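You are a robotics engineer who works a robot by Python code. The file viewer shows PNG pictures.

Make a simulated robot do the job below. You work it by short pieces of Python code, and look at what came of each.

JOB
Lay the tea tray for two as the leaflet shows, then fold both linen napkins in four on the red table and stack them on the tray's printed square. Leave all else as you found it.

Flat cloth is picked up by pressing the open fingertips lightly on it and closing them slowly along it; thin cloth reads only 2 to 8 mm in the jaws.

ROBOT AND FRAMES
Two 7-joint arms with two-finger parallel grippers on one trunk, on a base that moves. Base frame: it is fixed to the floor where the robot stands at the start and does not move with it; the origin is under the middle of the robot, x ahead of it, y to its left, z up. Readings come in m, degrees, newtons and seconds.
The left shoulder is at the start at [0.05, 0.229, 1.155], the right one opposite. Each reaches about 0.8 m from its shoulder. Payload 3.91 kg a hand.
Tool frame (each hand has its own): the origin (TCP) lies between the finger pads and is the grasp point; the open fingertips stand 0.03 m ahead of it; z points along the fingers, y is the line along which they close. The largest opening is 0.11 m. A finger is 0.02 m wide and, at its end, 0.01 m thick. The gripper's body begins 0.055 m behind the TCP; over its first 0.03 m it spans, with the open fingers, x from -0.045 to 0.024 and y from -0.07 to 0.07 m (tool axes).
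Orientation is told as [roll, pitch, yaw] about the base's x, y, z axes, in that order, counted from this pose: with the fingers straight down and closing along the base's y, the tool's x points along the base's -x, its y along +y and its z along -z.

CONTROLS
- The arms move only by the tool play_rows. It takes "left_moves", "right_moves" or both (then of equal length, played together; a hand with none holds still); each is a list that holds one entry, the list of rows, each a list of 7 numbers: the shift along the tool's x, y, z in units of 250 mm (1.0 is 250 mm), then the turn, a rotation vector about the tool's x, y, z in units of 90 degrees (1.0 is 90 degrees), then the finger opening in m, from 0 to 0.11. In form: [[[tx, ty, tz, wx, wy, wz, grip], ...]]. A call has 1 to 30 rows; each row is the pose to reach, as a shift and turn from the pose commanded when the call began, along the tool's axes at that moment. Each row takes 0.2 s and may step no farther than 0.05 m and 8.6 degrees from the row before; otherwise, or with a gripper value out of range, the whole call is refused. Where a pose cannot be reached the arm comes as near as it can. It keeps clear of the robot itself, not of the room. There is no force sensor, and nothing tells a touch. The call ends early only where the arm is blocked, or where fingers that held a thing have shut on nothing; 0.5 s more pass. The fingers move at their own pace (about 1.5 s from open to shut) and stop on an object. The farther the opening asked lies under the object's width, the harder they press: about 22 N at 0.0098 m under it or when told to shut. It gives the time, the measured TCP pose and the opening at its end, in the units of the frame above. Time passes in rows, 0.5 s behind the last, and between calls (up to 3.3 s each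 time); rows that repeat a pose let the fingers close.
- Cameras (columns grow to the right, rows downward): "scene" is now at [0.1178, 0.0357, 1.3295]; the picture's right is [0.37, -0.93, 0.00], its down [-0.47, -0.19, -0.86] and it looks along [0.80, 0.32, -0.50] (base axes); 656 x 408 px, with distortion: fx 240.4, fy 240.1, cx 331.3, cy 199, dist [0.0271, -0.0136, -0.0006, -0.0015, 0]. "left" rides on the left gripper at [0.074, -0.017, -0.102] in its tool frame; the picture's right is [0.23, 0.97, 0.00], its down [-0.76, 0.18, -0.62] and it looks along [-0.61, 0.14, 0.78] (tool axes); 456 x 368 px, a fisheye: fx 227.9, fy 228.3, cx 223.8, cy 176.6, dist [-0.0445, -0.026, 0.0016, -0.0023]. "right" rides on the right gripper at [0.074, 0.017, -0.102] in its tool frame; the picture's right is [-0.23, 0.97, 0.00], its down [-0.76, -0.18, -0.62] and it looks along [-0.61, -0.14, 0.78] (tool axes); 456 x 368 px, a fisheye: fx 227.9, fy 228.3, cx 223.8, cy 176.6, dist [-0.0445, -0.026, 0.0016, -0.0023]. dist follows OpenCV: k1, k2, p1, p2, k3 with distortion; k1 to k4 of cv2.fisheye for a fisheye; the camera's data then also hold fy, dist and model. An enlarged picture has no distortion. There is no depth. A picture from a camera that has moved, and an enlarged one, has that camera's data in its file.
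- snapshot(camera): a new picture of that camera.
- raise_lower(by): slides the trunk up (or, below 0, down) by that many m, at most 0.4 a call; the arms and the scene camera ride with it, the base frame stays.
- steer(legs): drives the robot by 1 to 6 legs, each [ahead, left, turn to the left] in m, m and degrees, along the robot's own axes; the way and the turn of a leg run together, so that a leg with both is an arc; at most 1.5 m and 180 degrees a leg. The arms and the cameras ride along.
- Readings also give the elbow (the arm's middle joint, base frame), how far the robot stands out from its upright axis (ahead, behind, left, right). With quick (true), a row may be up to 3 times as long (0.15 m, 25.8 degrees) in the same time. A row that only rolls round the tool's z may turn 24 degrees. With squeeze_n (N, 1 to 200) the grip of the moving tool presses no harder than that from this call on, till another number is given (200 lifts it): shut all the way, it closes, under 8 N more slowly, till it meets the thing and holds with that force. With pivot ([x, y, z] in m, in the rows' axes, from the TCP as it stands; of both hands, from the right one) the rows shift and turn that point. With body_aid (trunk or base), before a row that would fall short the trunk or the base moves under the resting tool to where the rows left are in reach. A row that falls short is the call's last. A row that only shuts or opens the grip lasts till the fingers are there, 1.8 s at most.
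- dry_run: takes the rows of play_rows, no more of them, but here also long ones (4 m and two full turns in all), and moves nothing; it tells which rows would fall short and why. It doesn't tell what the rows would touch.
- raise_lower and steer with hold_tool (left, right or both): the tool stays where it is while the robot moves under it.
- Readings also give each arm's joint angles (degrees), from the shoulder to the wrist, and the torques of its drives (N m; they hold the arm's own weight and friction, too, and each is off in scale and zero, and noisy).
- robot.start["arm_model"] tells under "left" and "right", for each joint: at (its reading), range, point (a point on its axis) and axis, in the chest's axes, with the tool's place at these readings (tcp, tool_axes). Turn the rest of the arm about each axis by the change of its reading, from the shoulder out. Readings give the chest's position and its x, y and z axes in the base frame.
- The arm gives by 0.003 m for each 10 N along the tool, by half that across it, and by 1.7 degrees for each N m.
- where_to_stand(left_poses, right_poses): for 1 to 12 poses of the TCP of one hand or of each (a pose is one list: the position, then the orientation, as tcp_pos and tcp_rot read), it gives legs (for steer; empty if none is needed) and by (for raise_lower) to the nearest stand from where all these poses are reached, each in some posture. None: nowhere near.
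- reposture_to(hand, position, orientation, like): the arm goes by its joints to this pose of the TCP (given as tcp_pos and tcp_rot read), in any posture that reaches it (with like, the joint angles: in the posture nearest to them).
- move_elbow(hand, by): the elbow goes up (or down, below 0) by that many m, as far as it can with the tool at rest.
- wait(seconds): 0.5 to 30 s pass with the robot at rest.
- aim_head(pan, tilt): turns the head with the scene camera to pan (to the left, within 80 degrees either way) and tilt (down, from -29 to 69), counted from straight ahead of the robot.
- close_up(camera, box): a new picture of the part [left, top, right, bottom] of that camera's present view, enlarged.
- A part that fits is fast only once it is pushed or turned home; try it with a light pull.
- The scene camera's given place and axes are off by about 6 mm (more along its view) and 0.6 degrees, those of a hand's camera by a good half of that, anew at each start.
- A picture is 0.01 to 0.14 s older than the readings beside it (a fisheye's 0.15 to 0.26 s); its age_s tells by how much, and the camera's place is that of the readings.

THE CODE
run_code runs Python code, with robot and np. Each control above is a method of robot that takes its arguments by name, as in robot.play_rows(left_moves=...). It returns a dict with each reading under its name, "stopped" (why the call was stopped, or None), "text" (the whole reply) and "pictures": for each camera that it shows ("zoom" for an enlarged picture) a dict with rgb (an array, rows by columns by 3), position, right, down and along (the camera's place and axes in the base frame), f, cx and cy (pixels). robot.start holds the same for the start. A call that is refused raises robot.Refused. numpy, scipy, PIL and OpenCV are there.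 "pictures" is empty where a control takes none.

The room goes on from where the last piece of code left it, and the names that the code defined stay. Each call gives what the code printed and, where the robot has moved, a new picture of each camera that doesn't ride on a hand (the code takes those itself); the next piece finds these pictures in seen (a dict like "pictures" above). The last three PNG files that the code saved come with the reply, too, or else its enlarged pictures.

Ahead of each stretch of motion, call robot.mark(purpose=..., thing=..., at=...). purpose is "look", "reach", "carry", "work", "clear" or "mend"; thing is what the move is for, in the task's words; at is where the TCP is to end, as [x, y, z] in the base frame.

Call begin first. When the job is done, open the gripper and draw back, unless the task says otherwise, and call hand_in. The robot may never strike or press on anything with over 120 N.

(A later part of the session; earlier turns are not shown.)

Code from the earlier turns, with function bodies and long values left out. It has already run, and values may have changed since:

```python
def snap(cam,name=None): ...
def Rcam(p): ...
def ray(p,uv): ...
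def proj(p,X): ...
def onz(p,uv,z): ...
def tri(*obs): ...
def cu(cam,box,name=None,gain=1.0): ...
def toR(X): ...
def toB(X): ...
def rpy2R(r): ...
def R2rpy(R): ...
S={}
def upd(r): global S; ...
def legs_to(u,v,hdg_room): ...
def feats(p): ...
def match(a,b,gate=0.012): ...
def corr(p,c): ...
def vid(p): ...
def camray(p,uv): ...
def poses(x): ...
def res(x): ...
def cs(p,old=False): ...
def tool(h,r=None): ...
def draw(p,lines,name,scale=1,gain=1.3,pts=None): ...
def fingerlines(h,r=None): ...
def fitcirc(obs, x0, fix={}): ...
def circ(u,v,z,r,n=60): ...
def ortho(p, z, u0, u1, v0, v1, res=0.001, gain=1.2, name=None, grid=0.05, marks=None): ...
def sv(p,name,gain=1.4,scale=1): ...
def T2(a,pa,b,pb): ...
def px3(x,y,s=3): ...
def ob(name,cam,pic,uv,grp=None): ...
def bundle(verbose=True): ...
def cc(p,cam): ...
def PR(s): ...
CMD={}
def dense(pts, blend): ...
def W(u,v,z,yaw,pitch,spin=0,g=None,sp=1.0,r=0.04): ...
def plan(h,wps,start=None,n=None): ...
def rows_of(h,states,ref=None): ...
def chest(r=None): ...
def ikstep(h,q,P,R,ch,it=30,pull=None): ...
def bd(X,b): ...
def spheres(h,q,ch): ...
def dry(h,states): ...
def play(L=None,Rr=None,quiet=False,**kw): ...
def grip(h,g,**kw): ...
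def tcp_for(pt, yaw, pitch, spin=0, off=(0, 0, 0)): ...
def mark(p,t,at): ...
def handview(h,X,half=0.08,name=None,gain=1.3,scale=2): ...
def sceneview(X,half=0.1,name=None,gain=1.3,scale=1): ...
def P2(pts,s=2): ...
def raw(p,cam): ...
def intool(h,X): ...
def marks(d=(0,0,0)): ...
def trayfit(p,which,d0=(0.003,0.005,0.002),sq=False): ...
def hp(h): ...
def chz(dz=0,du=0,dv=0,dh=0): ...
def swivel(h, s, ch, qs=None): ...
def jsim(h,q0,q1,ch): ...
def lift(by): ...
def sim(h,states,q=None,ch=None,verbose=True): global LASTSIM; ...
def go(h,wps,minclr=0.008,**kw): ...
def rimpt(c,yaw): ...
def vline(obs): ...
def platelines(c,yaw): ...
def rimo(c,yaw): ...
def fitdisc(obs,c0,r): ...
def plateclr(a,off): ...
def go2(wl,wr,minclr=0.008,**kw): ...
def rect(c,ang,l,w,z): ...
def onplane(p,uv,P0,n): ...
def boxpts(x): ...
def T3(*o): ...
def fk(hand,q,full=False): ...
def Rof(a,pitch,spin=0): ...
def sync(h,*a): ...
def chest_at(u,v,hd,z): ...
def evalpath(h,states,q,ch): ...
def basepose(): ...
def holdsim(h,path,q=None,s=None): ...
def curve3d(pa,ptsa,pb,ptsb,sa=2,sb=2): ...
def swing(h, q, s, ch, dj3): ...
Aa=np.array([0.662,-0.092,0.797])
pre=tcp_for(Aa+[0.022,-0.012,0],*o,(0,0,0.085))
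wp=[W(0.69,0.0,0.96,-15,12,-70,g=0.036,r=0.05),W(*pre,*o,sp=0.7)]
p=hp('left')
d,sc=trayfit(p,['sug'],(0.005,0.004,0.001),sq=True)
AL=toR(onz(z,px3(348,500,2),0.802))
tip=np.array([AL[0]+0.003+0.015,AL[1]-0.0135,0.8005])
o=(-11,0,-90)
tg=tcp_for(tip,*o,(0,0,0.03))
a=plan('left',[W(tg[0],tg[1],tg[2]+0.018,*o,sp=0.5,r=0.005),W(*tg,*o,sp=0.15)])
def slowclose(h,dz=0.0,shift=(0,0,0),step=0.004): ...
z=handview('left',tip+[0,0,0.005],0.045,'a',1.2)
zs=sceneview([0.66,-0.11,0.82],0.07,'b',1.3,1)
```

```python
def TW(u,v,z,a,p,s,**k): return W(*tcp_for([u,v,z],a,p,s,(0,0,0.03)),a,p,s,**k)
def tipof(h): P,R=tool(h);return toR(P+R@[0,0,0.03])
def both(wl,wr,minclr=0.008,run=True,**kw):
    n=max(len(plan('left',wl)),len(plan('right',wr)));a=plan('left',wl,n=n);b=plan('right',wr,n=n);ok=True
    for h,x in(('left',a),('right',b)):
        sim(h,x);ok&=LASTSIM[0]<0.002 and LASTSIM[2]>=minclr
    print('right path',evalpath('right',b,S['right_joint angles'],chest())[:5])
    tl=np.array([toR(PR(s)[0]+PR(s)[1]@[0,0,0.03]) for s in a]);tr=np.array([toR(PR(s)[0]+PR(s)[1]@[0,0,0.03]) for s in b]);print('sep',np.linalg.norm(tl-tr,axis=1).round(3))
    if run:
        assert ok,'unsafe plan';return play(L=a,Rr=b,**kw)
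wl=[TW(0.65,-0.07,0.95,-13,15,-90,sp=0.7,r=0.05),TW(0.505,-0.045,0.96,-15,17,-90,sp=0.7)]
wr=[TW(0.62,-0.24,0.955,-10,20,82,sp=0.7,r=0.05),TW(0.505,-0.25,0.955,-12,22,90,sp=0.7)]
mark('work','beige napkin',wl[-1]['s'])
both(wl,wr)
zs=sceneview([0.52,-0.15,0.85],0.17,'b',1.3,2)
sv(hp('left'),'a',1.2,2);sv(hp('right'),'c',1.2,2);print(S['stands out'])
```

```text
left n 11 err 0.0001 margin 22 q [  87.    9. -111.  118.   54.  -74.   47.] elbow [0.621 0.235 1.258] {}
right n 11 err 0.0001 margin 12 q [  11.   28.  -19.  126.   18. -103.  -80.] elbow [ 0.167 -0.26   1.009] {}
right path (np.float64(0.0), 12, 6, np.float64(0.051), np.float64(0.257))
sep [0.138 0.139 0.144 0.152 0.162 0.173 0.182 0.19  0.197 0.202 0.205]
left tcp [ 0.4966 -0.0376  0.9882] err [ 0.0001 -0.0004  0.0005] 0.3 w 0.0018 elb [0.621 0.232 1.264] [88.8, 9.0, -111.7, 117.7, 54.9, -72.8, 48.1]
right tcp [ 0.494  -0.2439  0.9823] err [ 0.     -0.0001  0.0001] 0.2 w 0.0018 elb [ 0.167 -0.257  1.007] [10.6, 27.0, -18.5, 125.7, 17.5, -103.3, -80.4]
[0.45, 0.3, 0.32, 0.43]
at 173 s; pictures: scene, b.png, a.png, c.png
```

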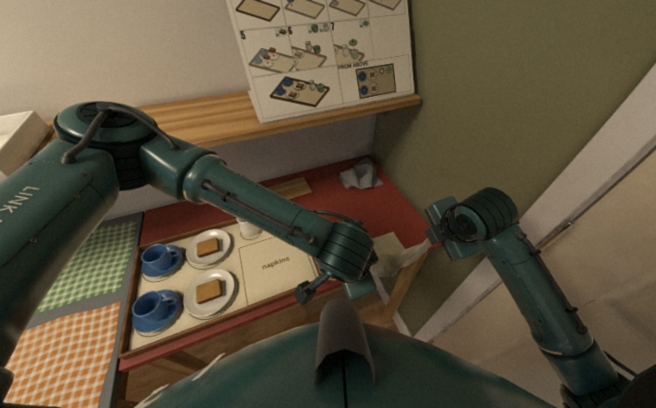

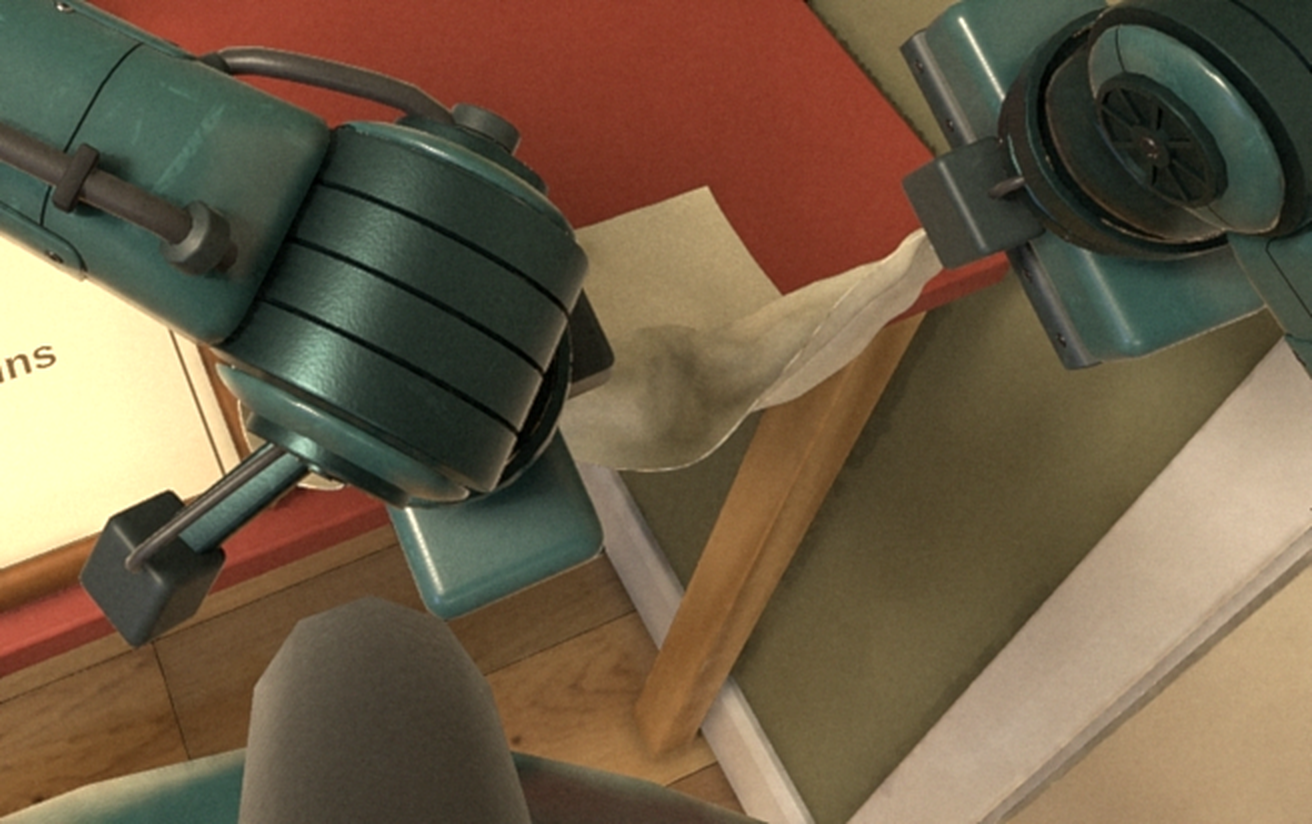

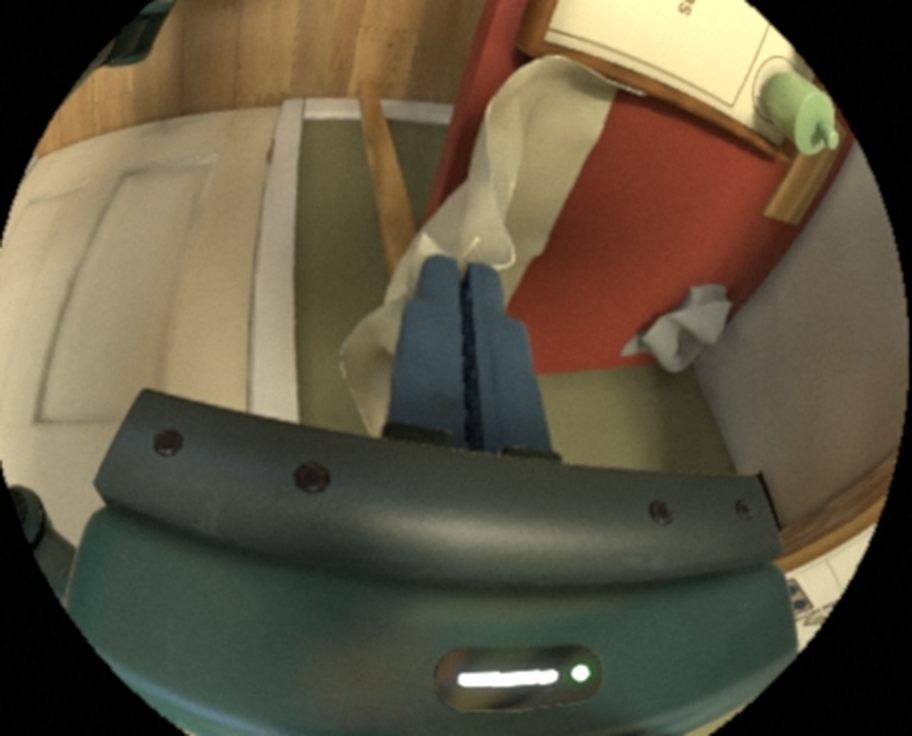

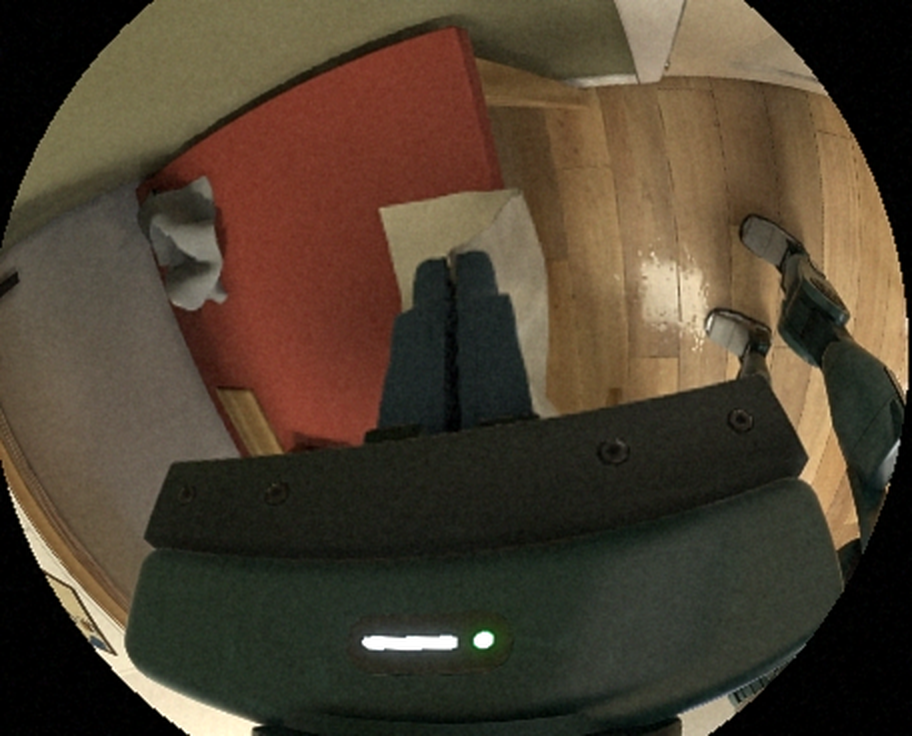

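```python
pl1=hp('left');pr1=hp('right')
zl=cc(cu('left',[215,15,335,150]),'left');sv(zl,'a',1.3,2)
zr=cc(cu('right',[175,75,295,215]),'right');sv(zr,'c',1.3,2)
print('D',toR(onz(zs,px3(707,186,2),0.798)),toR(onz(pr1,px3(380,208,2),0.795)))
print('far edge',toR(onz(pl1,P2([(617,92),(590,155),(560,210),(510,298)]),0.801)),toR(onz(zs,px3(577,230,2),0.798)))
print('B?',toR(onz(pl1,px3(643,95,2),0.815)),toR(onz(pl1,px3(643,95,2),0.825)))
```

```text
D [ 0.6395 -0.2588  0.798 ] [ 0.6417 -0.259   0.795 ]
far edge [[ 0.6539 -0.0159  0.801 ]
 [ 0.6553 -0.0725  0.801 ]
 [ 0.6517 -0.1272  0.801 ]
 [ 0.6438 -0.2325  0.801 ]] [ 0.6413 -0.1854  0.798 ]
B? [ 0.664  -0.0075  0.815 ] [ 0.6553 -0.005   0.825 ]
at 173 s; pictures: a.png, c.png
```

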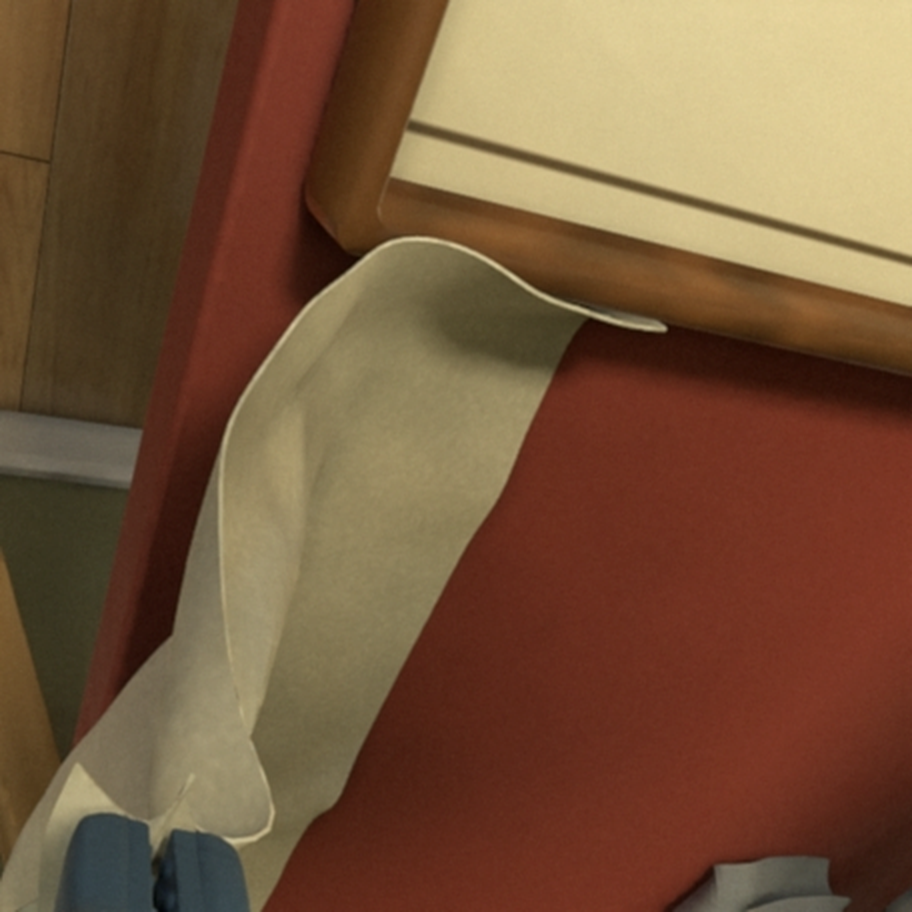

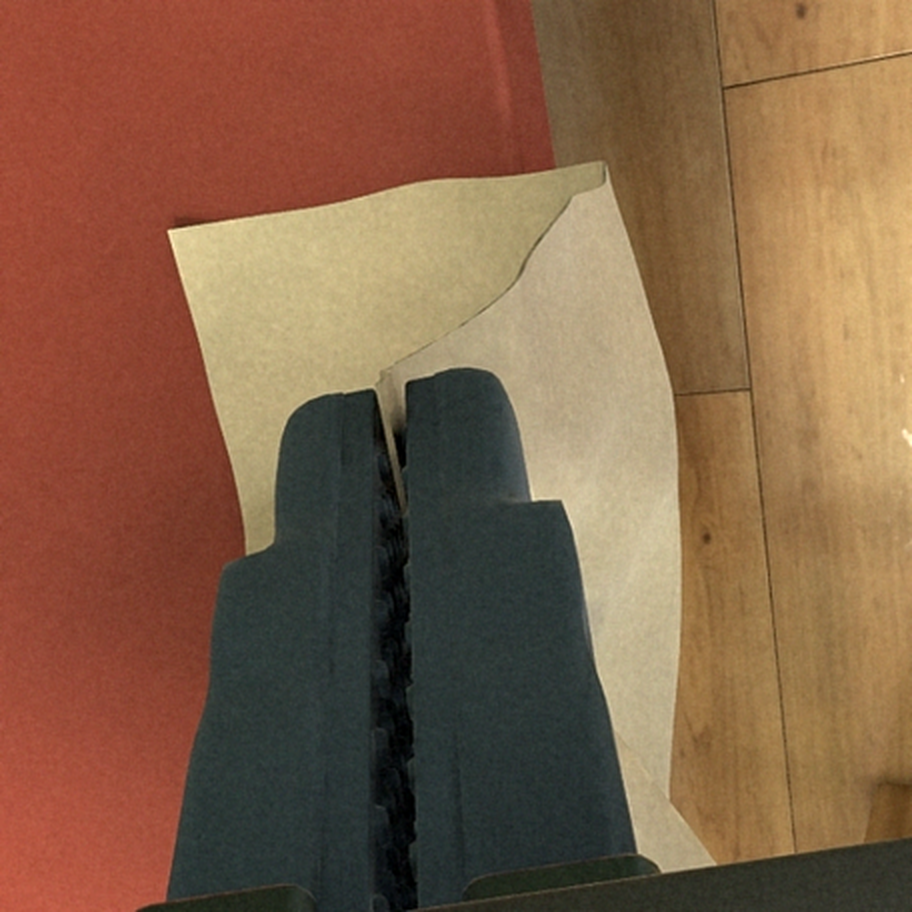

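```python
vL,vR=-0.045,-0.292
def pair(u,z,p,du=0.0,dz=0.0,**k): return TW(u+du,vL,z+dz,-15,p-6,-90,**k),TW(u,vR,z,-13,p,90,**k)
for top in[(0.53,1.075,45),(0.53,1.075,55),(0.56,1.085,50)]:
    ps_=[pair(*top,dz=-0.022,sp=0.7,r=0.01)]
    both([p[0] for p in ps_],[p[1] for p in ps_],run=False)
```

```text
left n 6 err 0.0001 margin 20 q [ 101.    2. -109.  124.   53.  -91.   54.] elbow [0.604 0.198 1.33 ] {}
right n 6 err 0.0000 margin 9 q [ 12.  30.  -3. 135.  25. -94. -82.] elbow [ 0.164 -0.276  1.019] {('cam', 'doorframe'): (0.012, 5), ('cam', 'wall'): (0.027, 5)}
right path (np.float64(0.0), 9, 4, np.float64(0.012), np.float64(0.31))
sep [0.208 0.216 0.226 0.236 0.244 0.248]
left n 8 err 0.0001 margin 16 q [ 101.   -5. -114.  124.   48.  -99.   58.] elbow [0.589 0.167 1.327] {}
right n 8 err 0.0000 margin 6 q [  2.  30.   0. 138.  22. -78. -81.] elbow [ 0.12  -0.26   1.011] {('cam', 'doorframe'): (0.012, 7), ('cam', 'wall'): (0.027, 7)}
right path (np.float64(0.0), 6, 4, np.float64(0.012), np.float64(0.309))
sep [0.207 0.213 0.219 0.226 0.233 0.24  0.246 0.248]
left n 7 err 0.0001 margin 21 q [ 103.    3. -112.  123.   50.  -91.   51.] elbow [0.606 0.206 1.339] {}
right n 7 err 0.0000 margin 12 q [ 14.  28.  -5. 132.  22. -89. -82.] elbow [ 0.179 -0.271  1.017] {('cam', 'doorframe'): (0.012, 6), ('cam', 'wall'): (0.027, 6)}
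right path (np.float64(0.0), 12, 4, np.float64(0.012), np.float64(0.309))
sep [0.208 0.214 0.222 0.23  0.238 0.245 0.248]
at 173 s; pictures: none, as the robot has not moved
```

```python
def pair(u,z,p,du=0.0,dz=0.0,lr=-19,ll=-15,**k): return TW(u+du,vL,z+dz,ll,p-6,-90,**k),TW(u,vR,z,lr,p,90,**k)
def gop(ps_,**k): return both([p[0] for p in ps_],[p[1] for p in ps_],**k)
mark('work','beige napkin',[0.54,-0.04,1.085])
gop([pair(0.56,1.088,47,dz=-0.022,sp=0.7,r=0.01)])
zs=sceneview([0.56,-0.16,0.92],0.2,'b',1.3,2)
sv(hp('left'),'a',1.2,2);sv(hp('right'),'c',1.2,2);print(S['stands out'])
```

```text
left n 7 err 0.0001 margin 21 q [ 103.    5. -110.  123.   53.  -89.   50.] elbow [0.609 0.216 1.342] {}
right n 7 err 0.0001 margin 12 q [ 18.  27. -11. 132.  14. -95. -79.] elbow [ 0.198 -0.274  1.021] {('cam', 'doorframe'): (0.029, 6)}
right path (np.float64(0.0), 12, 4, np.float64(0.029), np.float64(0.309))
sep [0.208 0.214 0.222 0.23  0.239 0.245 0.248]
left tcp [ 0.5411 -0.0374  1.088 ] err [ 0.0001 -0.0002  0.0001] 0.1 w 0.0018 elb [0.609 0.215 1.342] [103.2, 5.2, -110.1, 122.9, 52.7, -89.1, 49.8]
right tcp [ 0.5388 -0.2822  1.1079] err [-0.0004  0.0001  0.0006] 0.2 w 0.0018 elb [ 0.198 -0.274  1.021] [18.3, 27.6, -11.5, 132.3, 14.3, -95.3, -78.6]
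[0.51, 0.3, 0.31, 0.43]
at 176 s; pictures: scene, b.png, a.png, c.png
```

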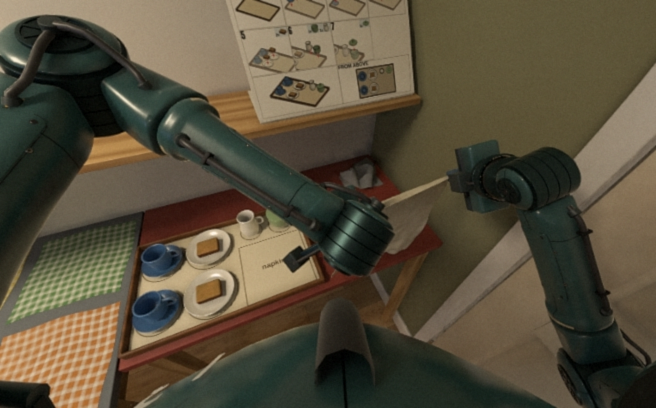

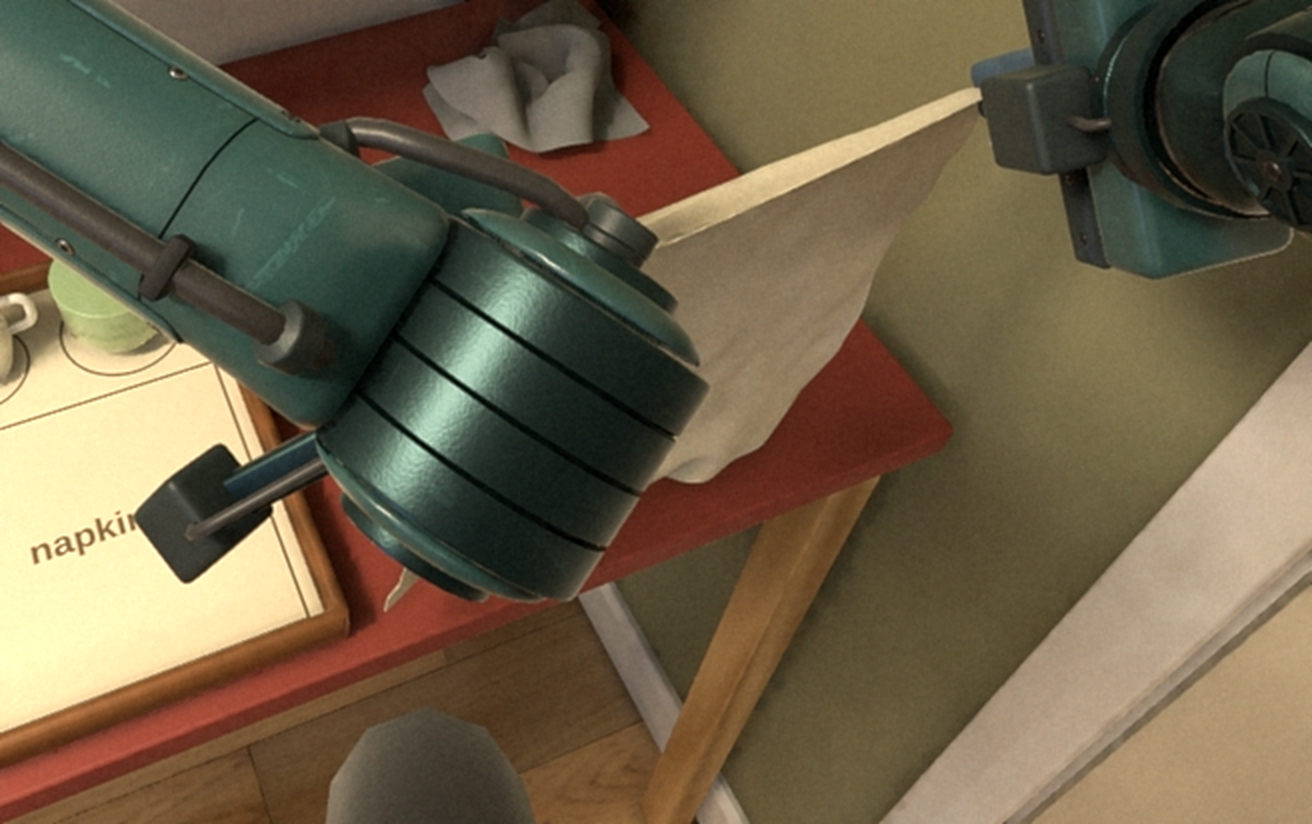

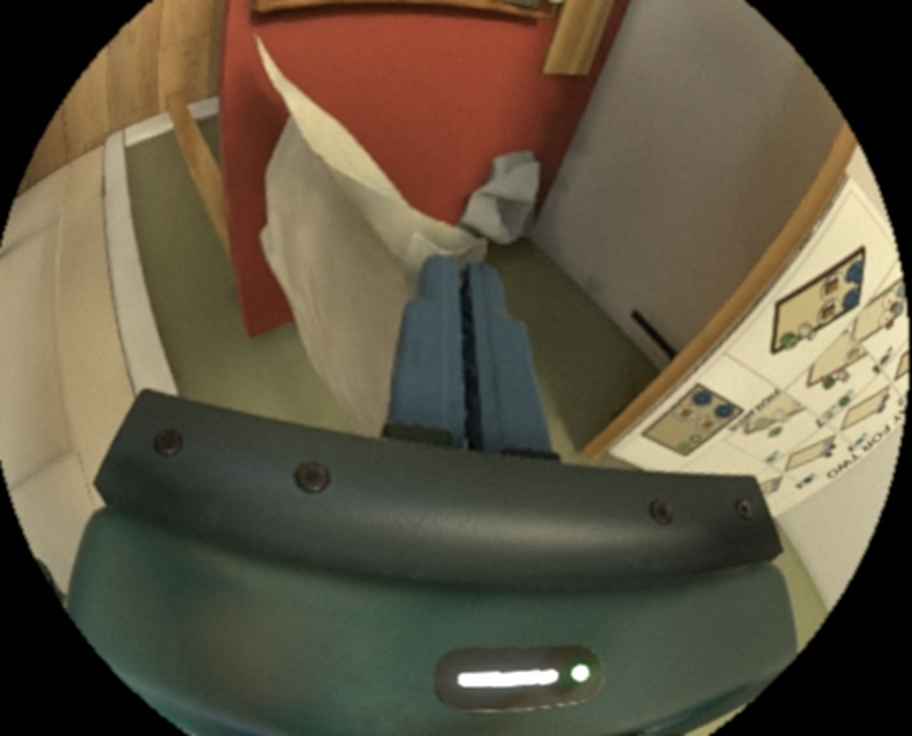

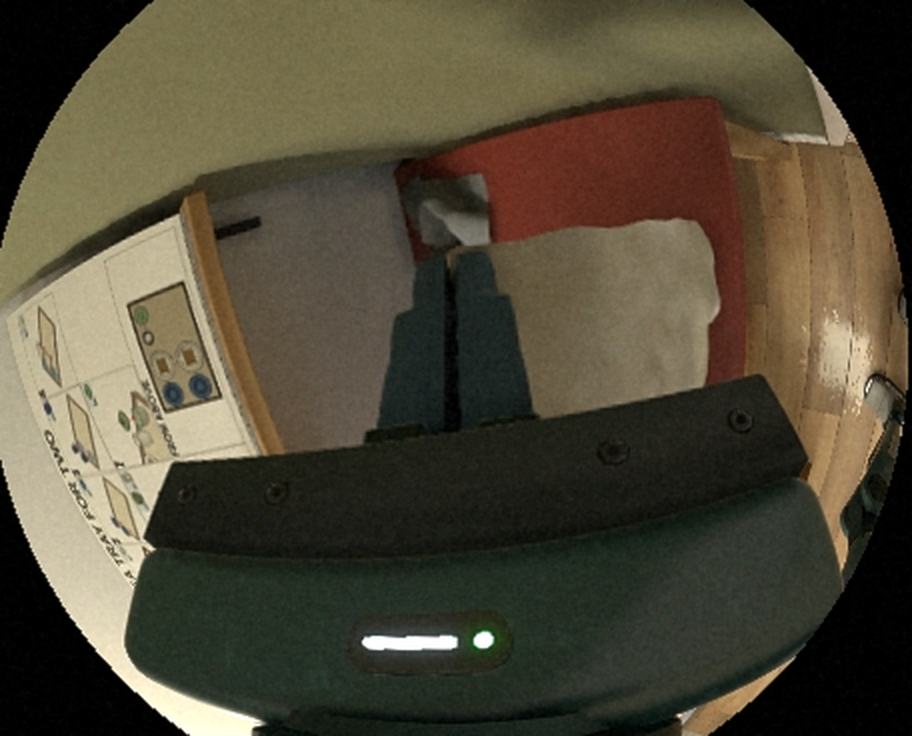

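```python
zl=cc(cu('left',[105,10,215,160]),'left');sv(zl,'a',1.5,2)
zr=cc(cu('right',[290,90,390,200]),'right');sv(zr,'c',1.7,2)
pl1=hp('left');pr1=hp('right')
print('B',T3((zs,(385,611),2),(pl1,(255,33),2)))
print('bulge',T3((zs,(695,483),2),(pr1,(721,303),2)),T3((zs,(695,483),2),(pl1,(267,175),2)))
print('right end',T3((zs,(765,443),2),(pr1,(695,222),2)),T3((zs,(765,443),2),(pl1,(260,235),2)))
```

```text
B (array([ 0.5805, -0.0266,  0.7825]), 0.0043)
bulge (array([ 0.5651, -0.2052,  0.8164]), 0.0017) (array([ 0.6803, -0.3317,  0.5504]), 0.0021)
right end (array([ 0.5885, -0.2707,  0.7911]), 0.0031) (array([ 0.615 , -0.3114,  0.7121]), 0.0054)
at 178 s; pictures: a.png, c.png
```

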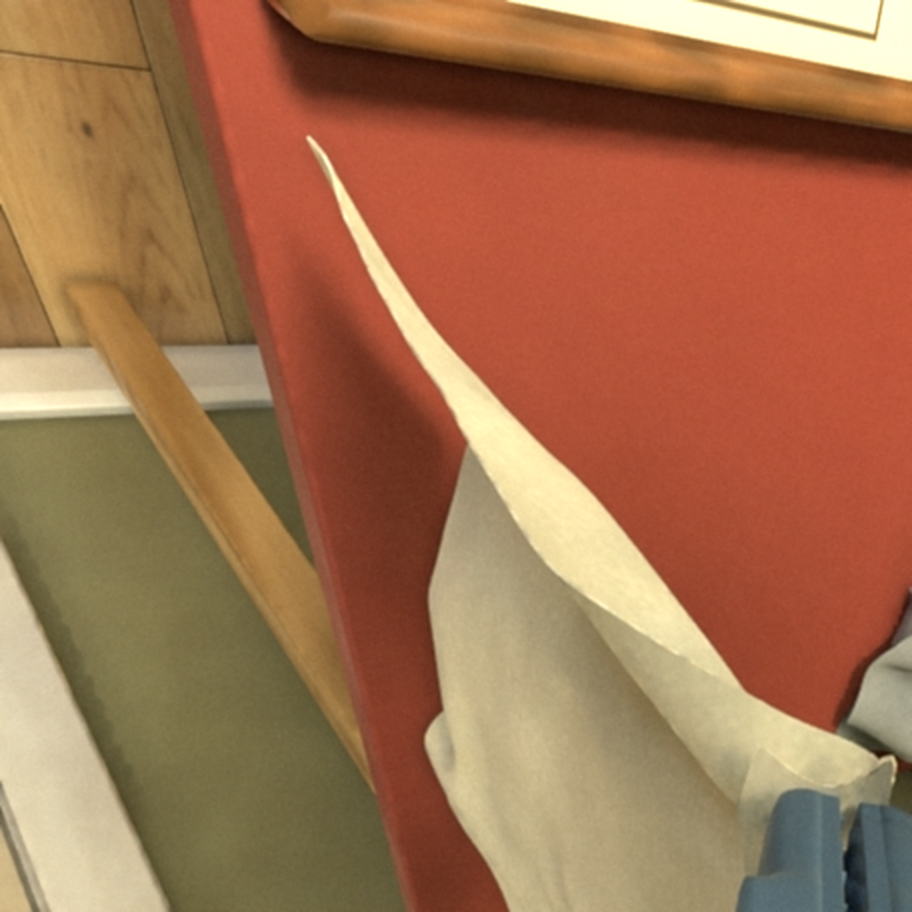

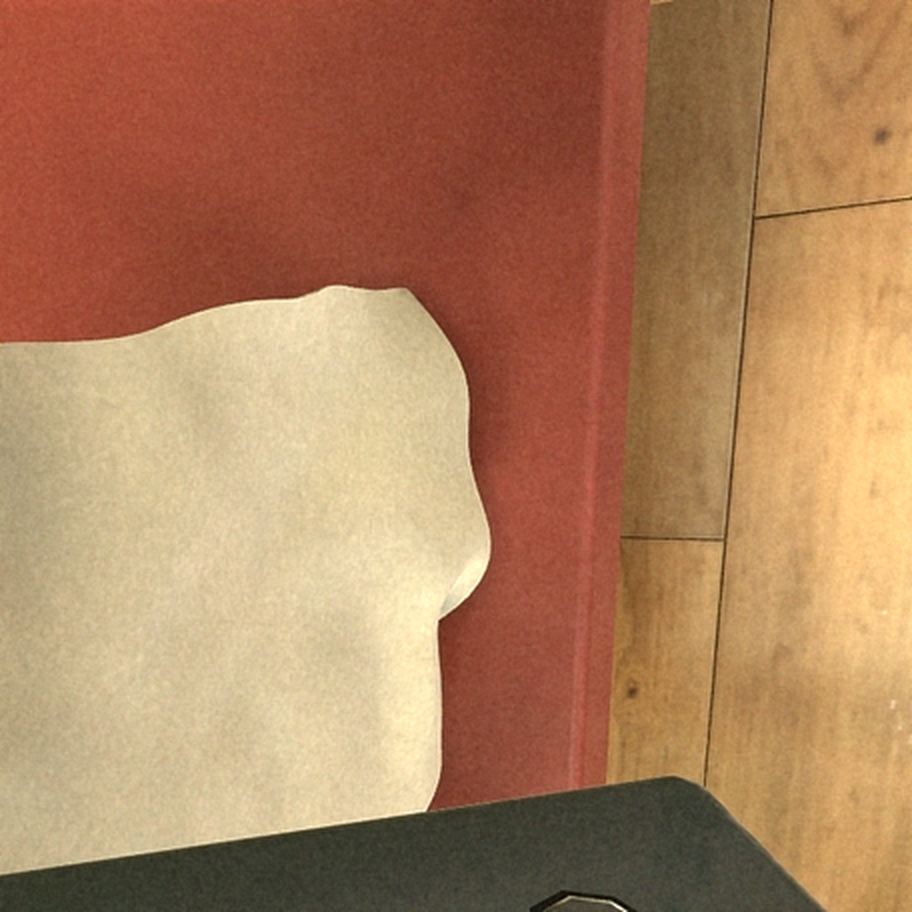

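```python
gop([pair(0.555,1.12,52,dz=-0.018,sp=0.6,r=0.01)])
zs=sceneview([0.56,-0.16,0.84],0.16,'b',1.4,2)
zl=cc(cu('left',[105,10,235,170]),'left');sv(zl,'a',1.5,2)
zr=cc(cu('right',[280,90,400,210]),'right');sv(zr,'c',1.7,2)
```

```text
left n 3 err 0.0000 margin 19 q [ 107.    3. -107.  125.   55.  -94.   50.] elbow [0.6   0.207 1.364] {}
right n 3 err 0.0001 margin 8 q [ 19.  28.  -9. 136.  15. -95. -78.] elbow [ 0.199 -0.277  1.023] {('cam', 'doorframe'): (0.029, 2)}
right path (np.float64(0.0), 8, 4, np.float64(0.029), np.float64(0.325))
sep [0.248 0.248 0.248]
left tcp [ 0.5339 -0.0375  1.1219] err [-0.0003 -0.0003 -0.0002] 0.3 w 0.0018 elb [0.6   0.206 1.362] [106.9, 3.2, -107.1, 124.6, 54.9, -94.6, 49.9]
right tcp [ 0.5314 -0.2814  1.1379] err [-0.0012  0.0008  0.0004] 0.4 w 0.0018 elb [ 0.198 -0.278  1.023] [18.5, 28.1, -8.8, 136.3, 15.3, -94.6, -77.4]
at 179 s; pictures: scene, b.png, a.png, c.png
```

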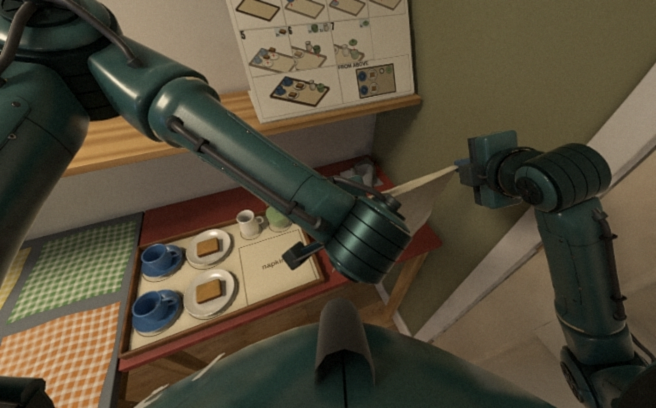

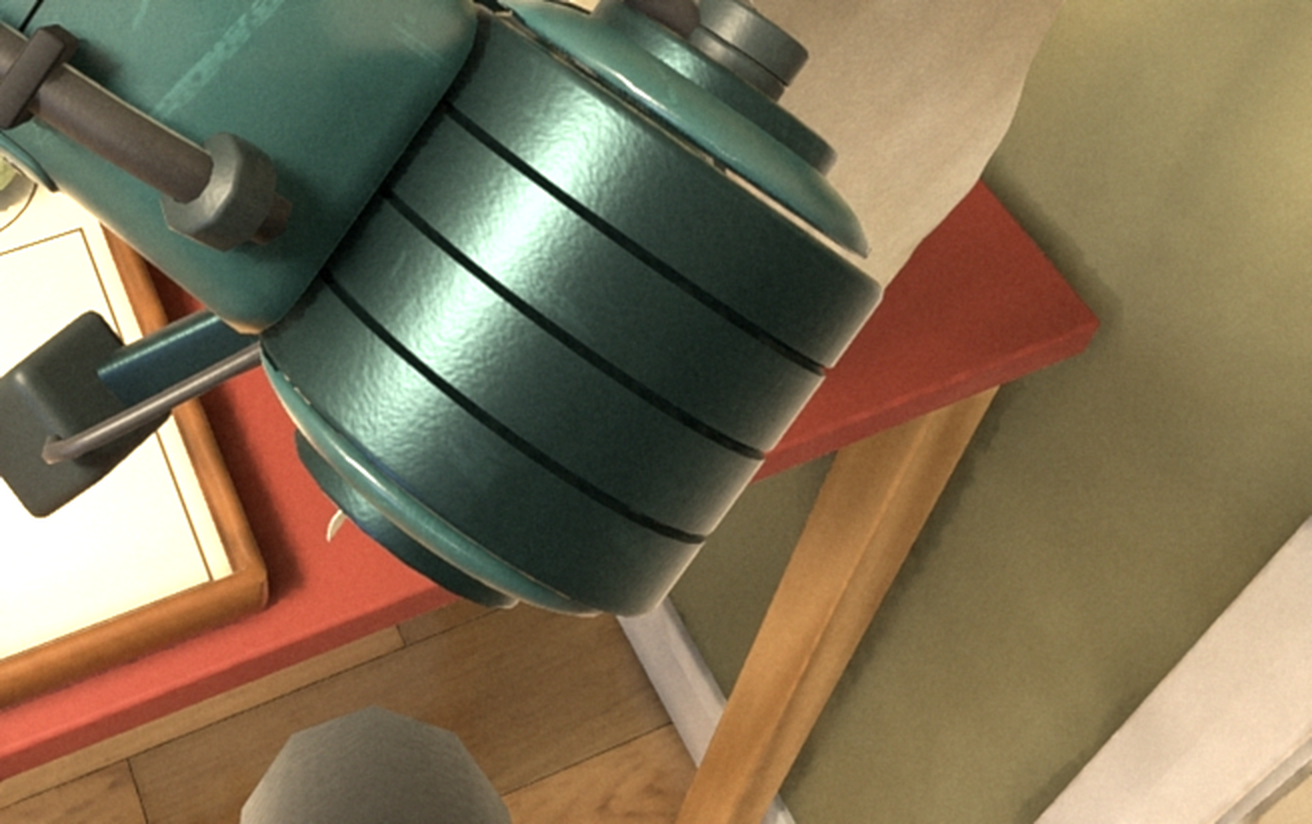

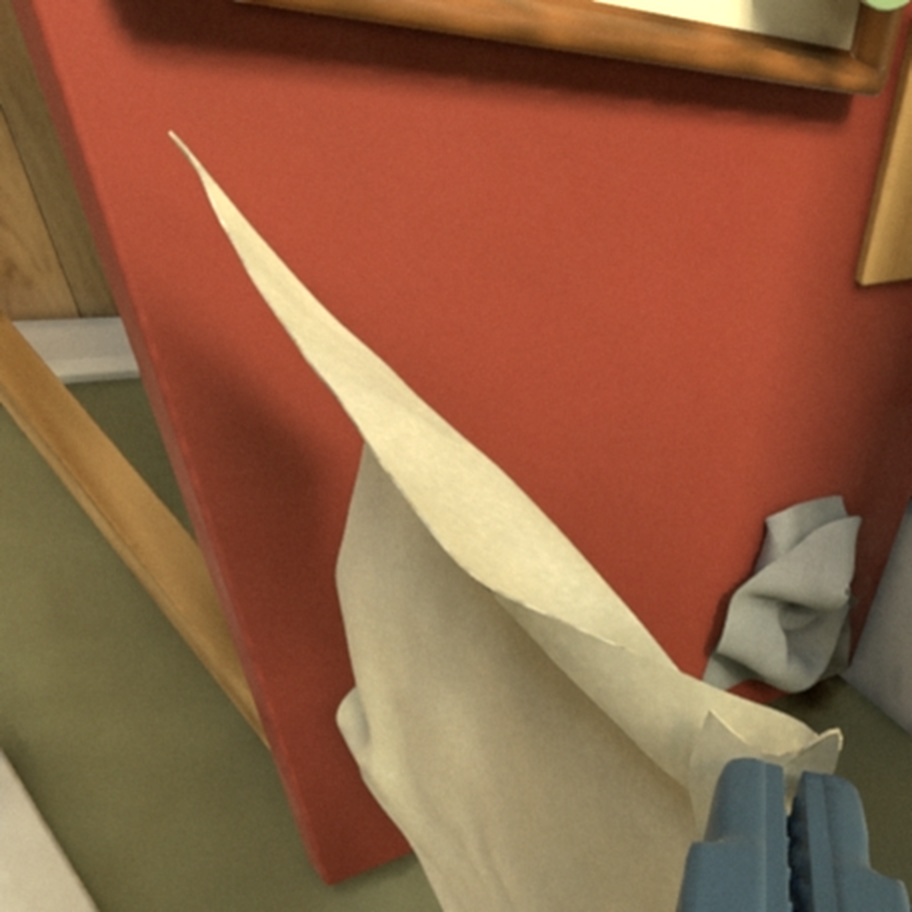

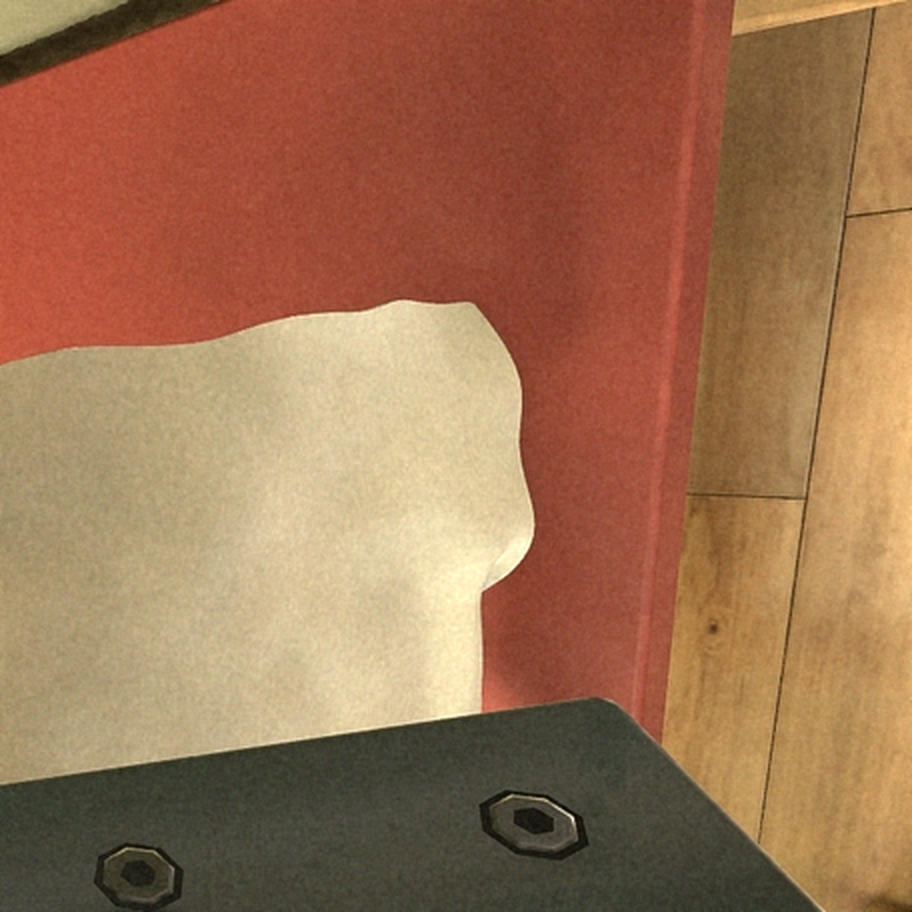

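```python
mark('work','beige napkin',[0.78,-0.04,0.9])
gop([pair(0.562,1.07,48,dz=-0.02,sp=0.6,r=0.02),pair(0.62,1.04,45,dz=-0.022,sp=0.7),pair(0.69,1.0,42,du=-0.003,dz=-0.022,sp=0.7),pair(0.755,0.95,39,du=-0.007,dz=-0.022,sp=0.7),pair(0.80,0.90,37,du=-0.01,dz=-0.022,sp=0.6)])
zs=sceneview([0.66,-0.16,0.82],0.16,'b',1.4,2)
sv(hp('left'),'a',1.2,2);sv(hp('right'),'c',1.2,2);print(S['stands out'])
```

```text
left n 13 err 0.0000 margin 20 q [  83.   12. -123.   71.   52.  -42.   16.] elbow [0.623 0.253 1.231] {}
right n 13 err 0.0000 margin 9 q [ 48.   2. -29.  47.   1. -55. -79.] elbow [ 0.375 -0.199  1.082] {('cam', 'doorframe'): (0.029, 1)}
right path (np.float64(0.0), 9, 4, np.float64(0.029), np.float64(0.297))
sep [0.248 0.248 0.248 0.248 0.248 0.248 0.248 0.248 0.248 0.248 0.248 0.248
 0.248]
left tcp [ 0.775  -0.0372  0.9032] err [-0.0001  0.0001  0.0004] 0.5 w 0.0018 elb [0.624 0.253 1.23 ] [83.1, 12.3, -123.1, 71.4, 51.7, -42.3, 16.9]
right tcp [ 0.7831 -0.2822  0.9228] err [0.0001 0.0001 0.0001] 0.3 w 0.0018 elb [ 0.374 -0.199  1.081] [47.6, 2.5, -29.2, 47.5, 0.9, -54.5, -79.4]
[0.73, 0.3, 0.35, 0.3]
at 182 s; pictures: scene, b.png, a.png, c.png
```

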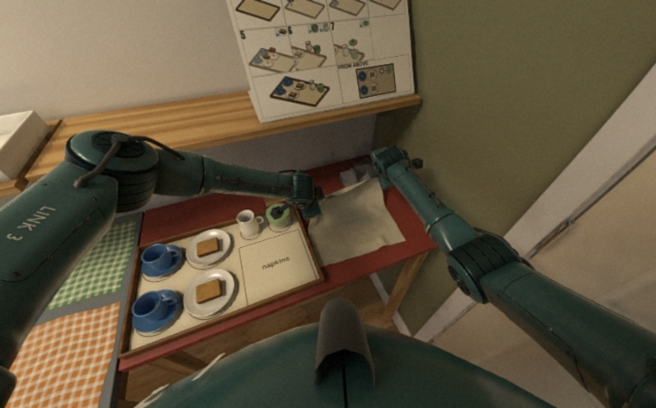

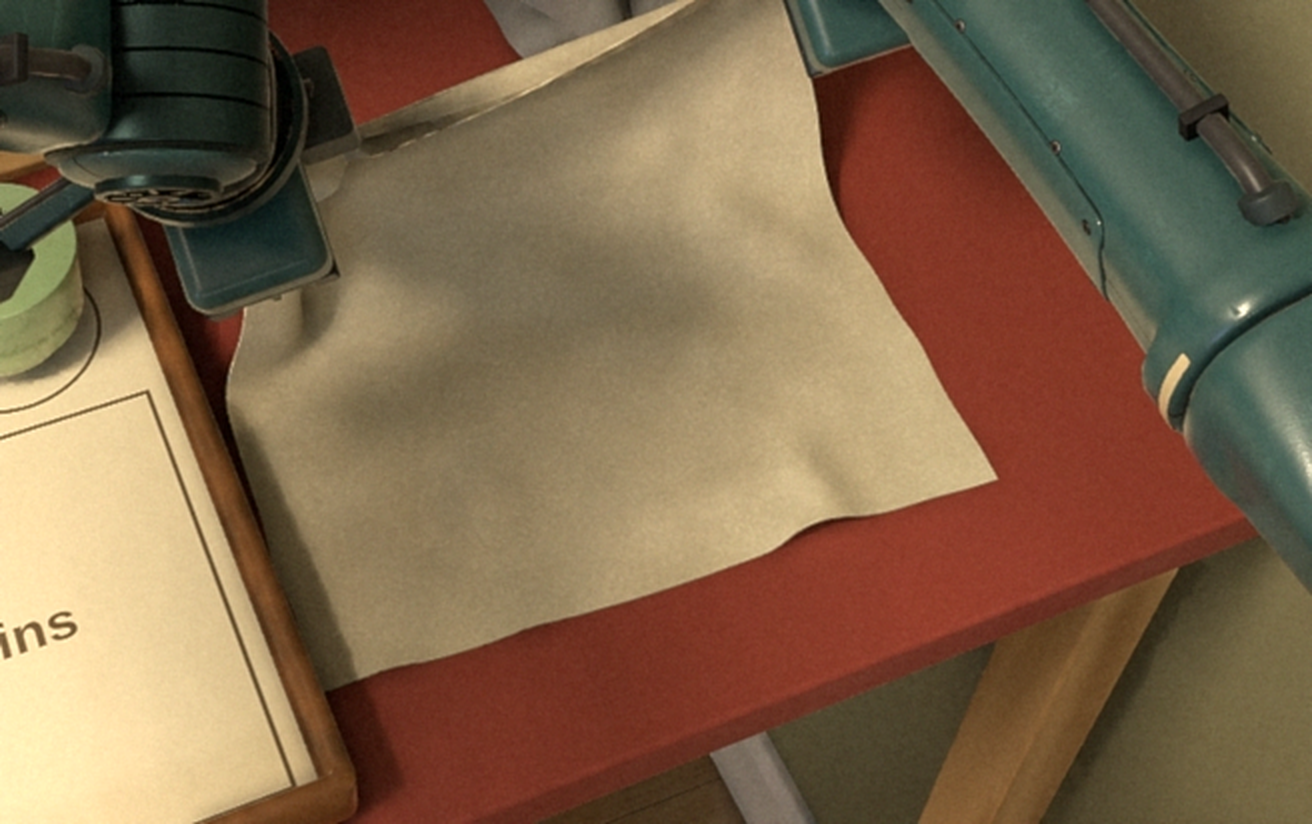

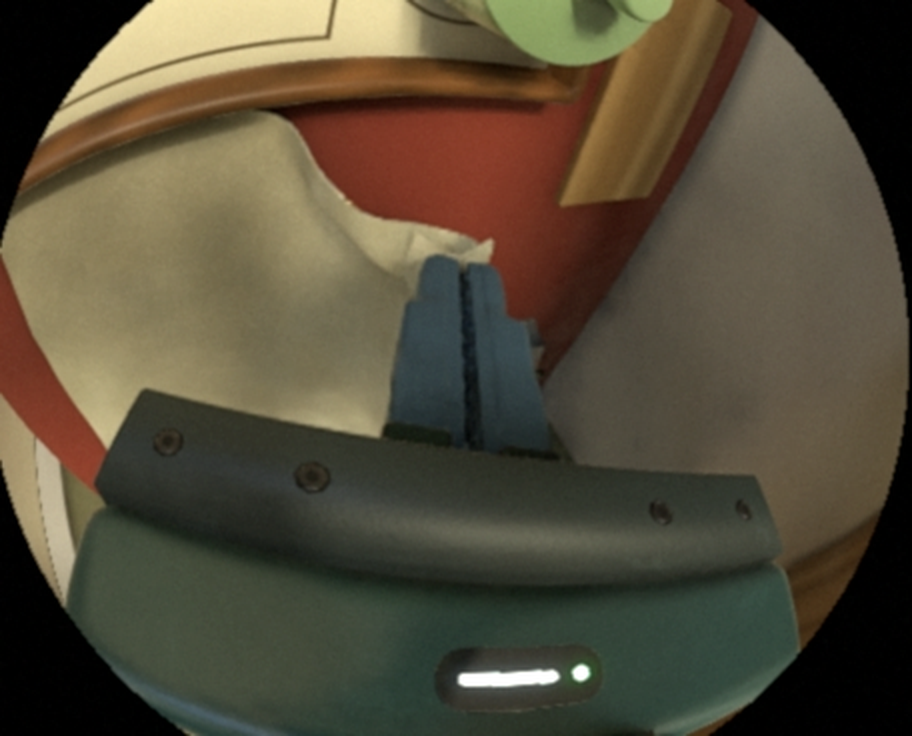

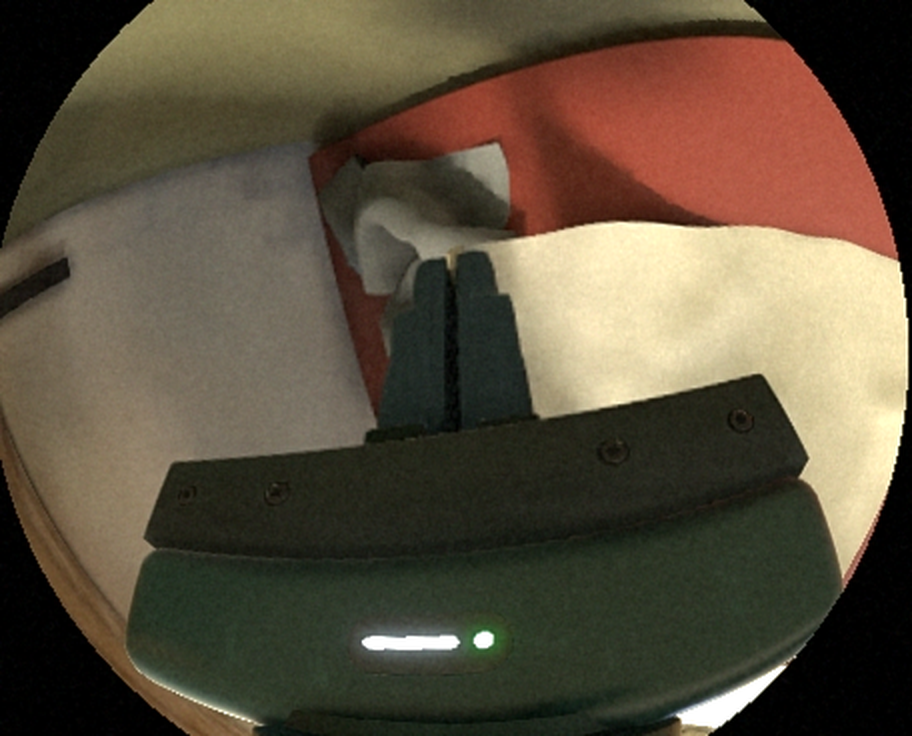

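```python
ZT=0.7965
print('scene',toR(onz(zs,P2([(997,479),(880,513),(760,555),(600,607),(450,657),(326,691),(920,345),(860,250),(228,400),(265,545)]),ZT)))
pl1=hp('left');pr1=hp('right')
print('left',toR(onz(pl1,P2([(10,218),(100,150),(200,116),(260,110),(30,330),(100,455)]),0.801)))
print('right',toR(onz(pr1,P2([(895,258),(820,237),(740,227)]),0.795)))
ortho(zs,ZT,0.53,0.85,-0.39,0.05,0.0005,name='a')
print(tipof('left'),tipof('right'))
```

```text
scene [[ 0.5979 -0.2764  0.7965]
 [ 0.602  -0.2262  0.7965]
 [ 0.6033 -0.1747  0.7965]
 [ 0.6065 -0.1094  0.7965]
 [ 0.609  -0.0503  0.7965]
 [ 0.6136 -0.0042  0.7965]
 [ 0.6649 -0.2843  0.7965]
 [ 0.7184 -0.2883  0.7965]
 [ 0.7472 -0.012   0.7965]
 [ 0.6783 -0.0037  0.7965]]
left [[ 0.6274 -0.0207  0.801 ]
 [ 0.6793 -0.0122  0.801 ]
 [ 0.7199 -0.0114  0.801 ]
 [ 0.7424 -0.0141  0.801 ]
 [ 0.6122 -0.0838  0.801 ]
 [ 0.5969 -0.2136  0.801 ]]
right [[ 0.6285 -0.2848  0.795 ]
 [ 0.6785 -0.2895  0.795 ]
 [ 0.7214 -0.2922  0.795 ]]
[ 0.7901 -0.0448  0.8784] [ 0.8002 -0.292   0.9002]
at 182 s; pictures: a.png
```

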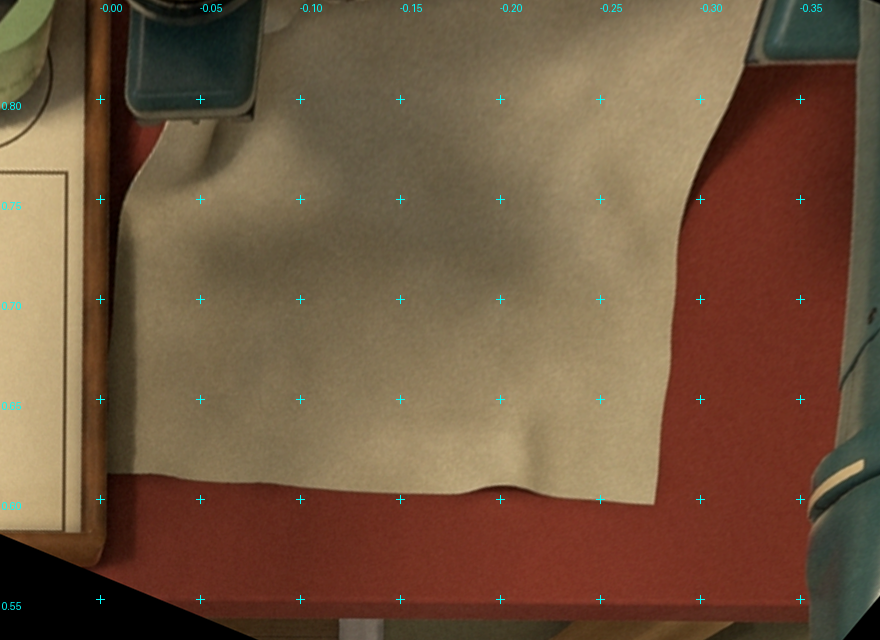

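```python
wl=[TW(0.755,-0.039,0.885,-13,24,-92,sp=0.5),TW(0.71,-0.030,0.872,-10,14,-93,sp=0.5),TW(0.678,-0.022,0.845,-7,5,-93.5,sp=0.5,r=0.02),TW(0.663,-0.019,0.822,-5,0,-93.5,sp=0.4)]
wr=[TW(0.75,-0.286,0.908,-17,40,88,sp=0.5),TW(0.69,-0.277,0.89,-14,44,87,sp=0.5),TW(0.643,-0.270,0.853,-11,47,86.5,sp=0.5,r=0.02),TW(0.621,-0.268,0.824,-10,48,86.5,sp=0.4)]
mark('work','beige napkin',wl[-1]['s'])
both(wl,wr,minclr=0.004)
zs=sceneview([0.66,-0.14,0.81],0.14,'b',1.4,2)
zl=handview('left',tipof('left')+[-0.01,0,-0.01],0.07,'a',1.3);zr=handview('right',tipof('right')+[0,0,-0.01],0.07,'c',1.2)
```

```text
left n 11 err 0.0000 margin 24 q [  78.   11. -118.   70.   89.  -53.  -10.] elbow [0.616 0.249 1.203] {}
right n 11 err 0.0000 margin 27 q [  6.  21. -23.  92.   7. -42. -75.] elbow [ 0.16  -0.222  0.99 ] {}
right path (np.float64(0.0), 27, 2, np.float64(0.044), np.float64(0.273))
sep [0.248 0.248 0.248 0.248 0.248 0.249 0.249 0.25  0.251 0.252 0.253]
left tcp [ 0.6621 -0.0173  0.8526] err [-0.0009 -0.0009  0.0007] 0.1 w 0.0018 elb [0.617 0.249 1.204] [77.8, 11.3, -118.2, 70.1, 88.8, -52.3, -9.6]
right tcp [ 0.5987 -0.2626  0.8439] err [-0.0004  0.0002  0.0001] 0.1 w 0.0018 elb [ 0.16  -0.222  0.99 ] [6.2, 21.2, -22.6, 91.9, 7.3, -42.6, -75.7]
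at 185 s; pictures: scene, b.png, a.png, c.png
```

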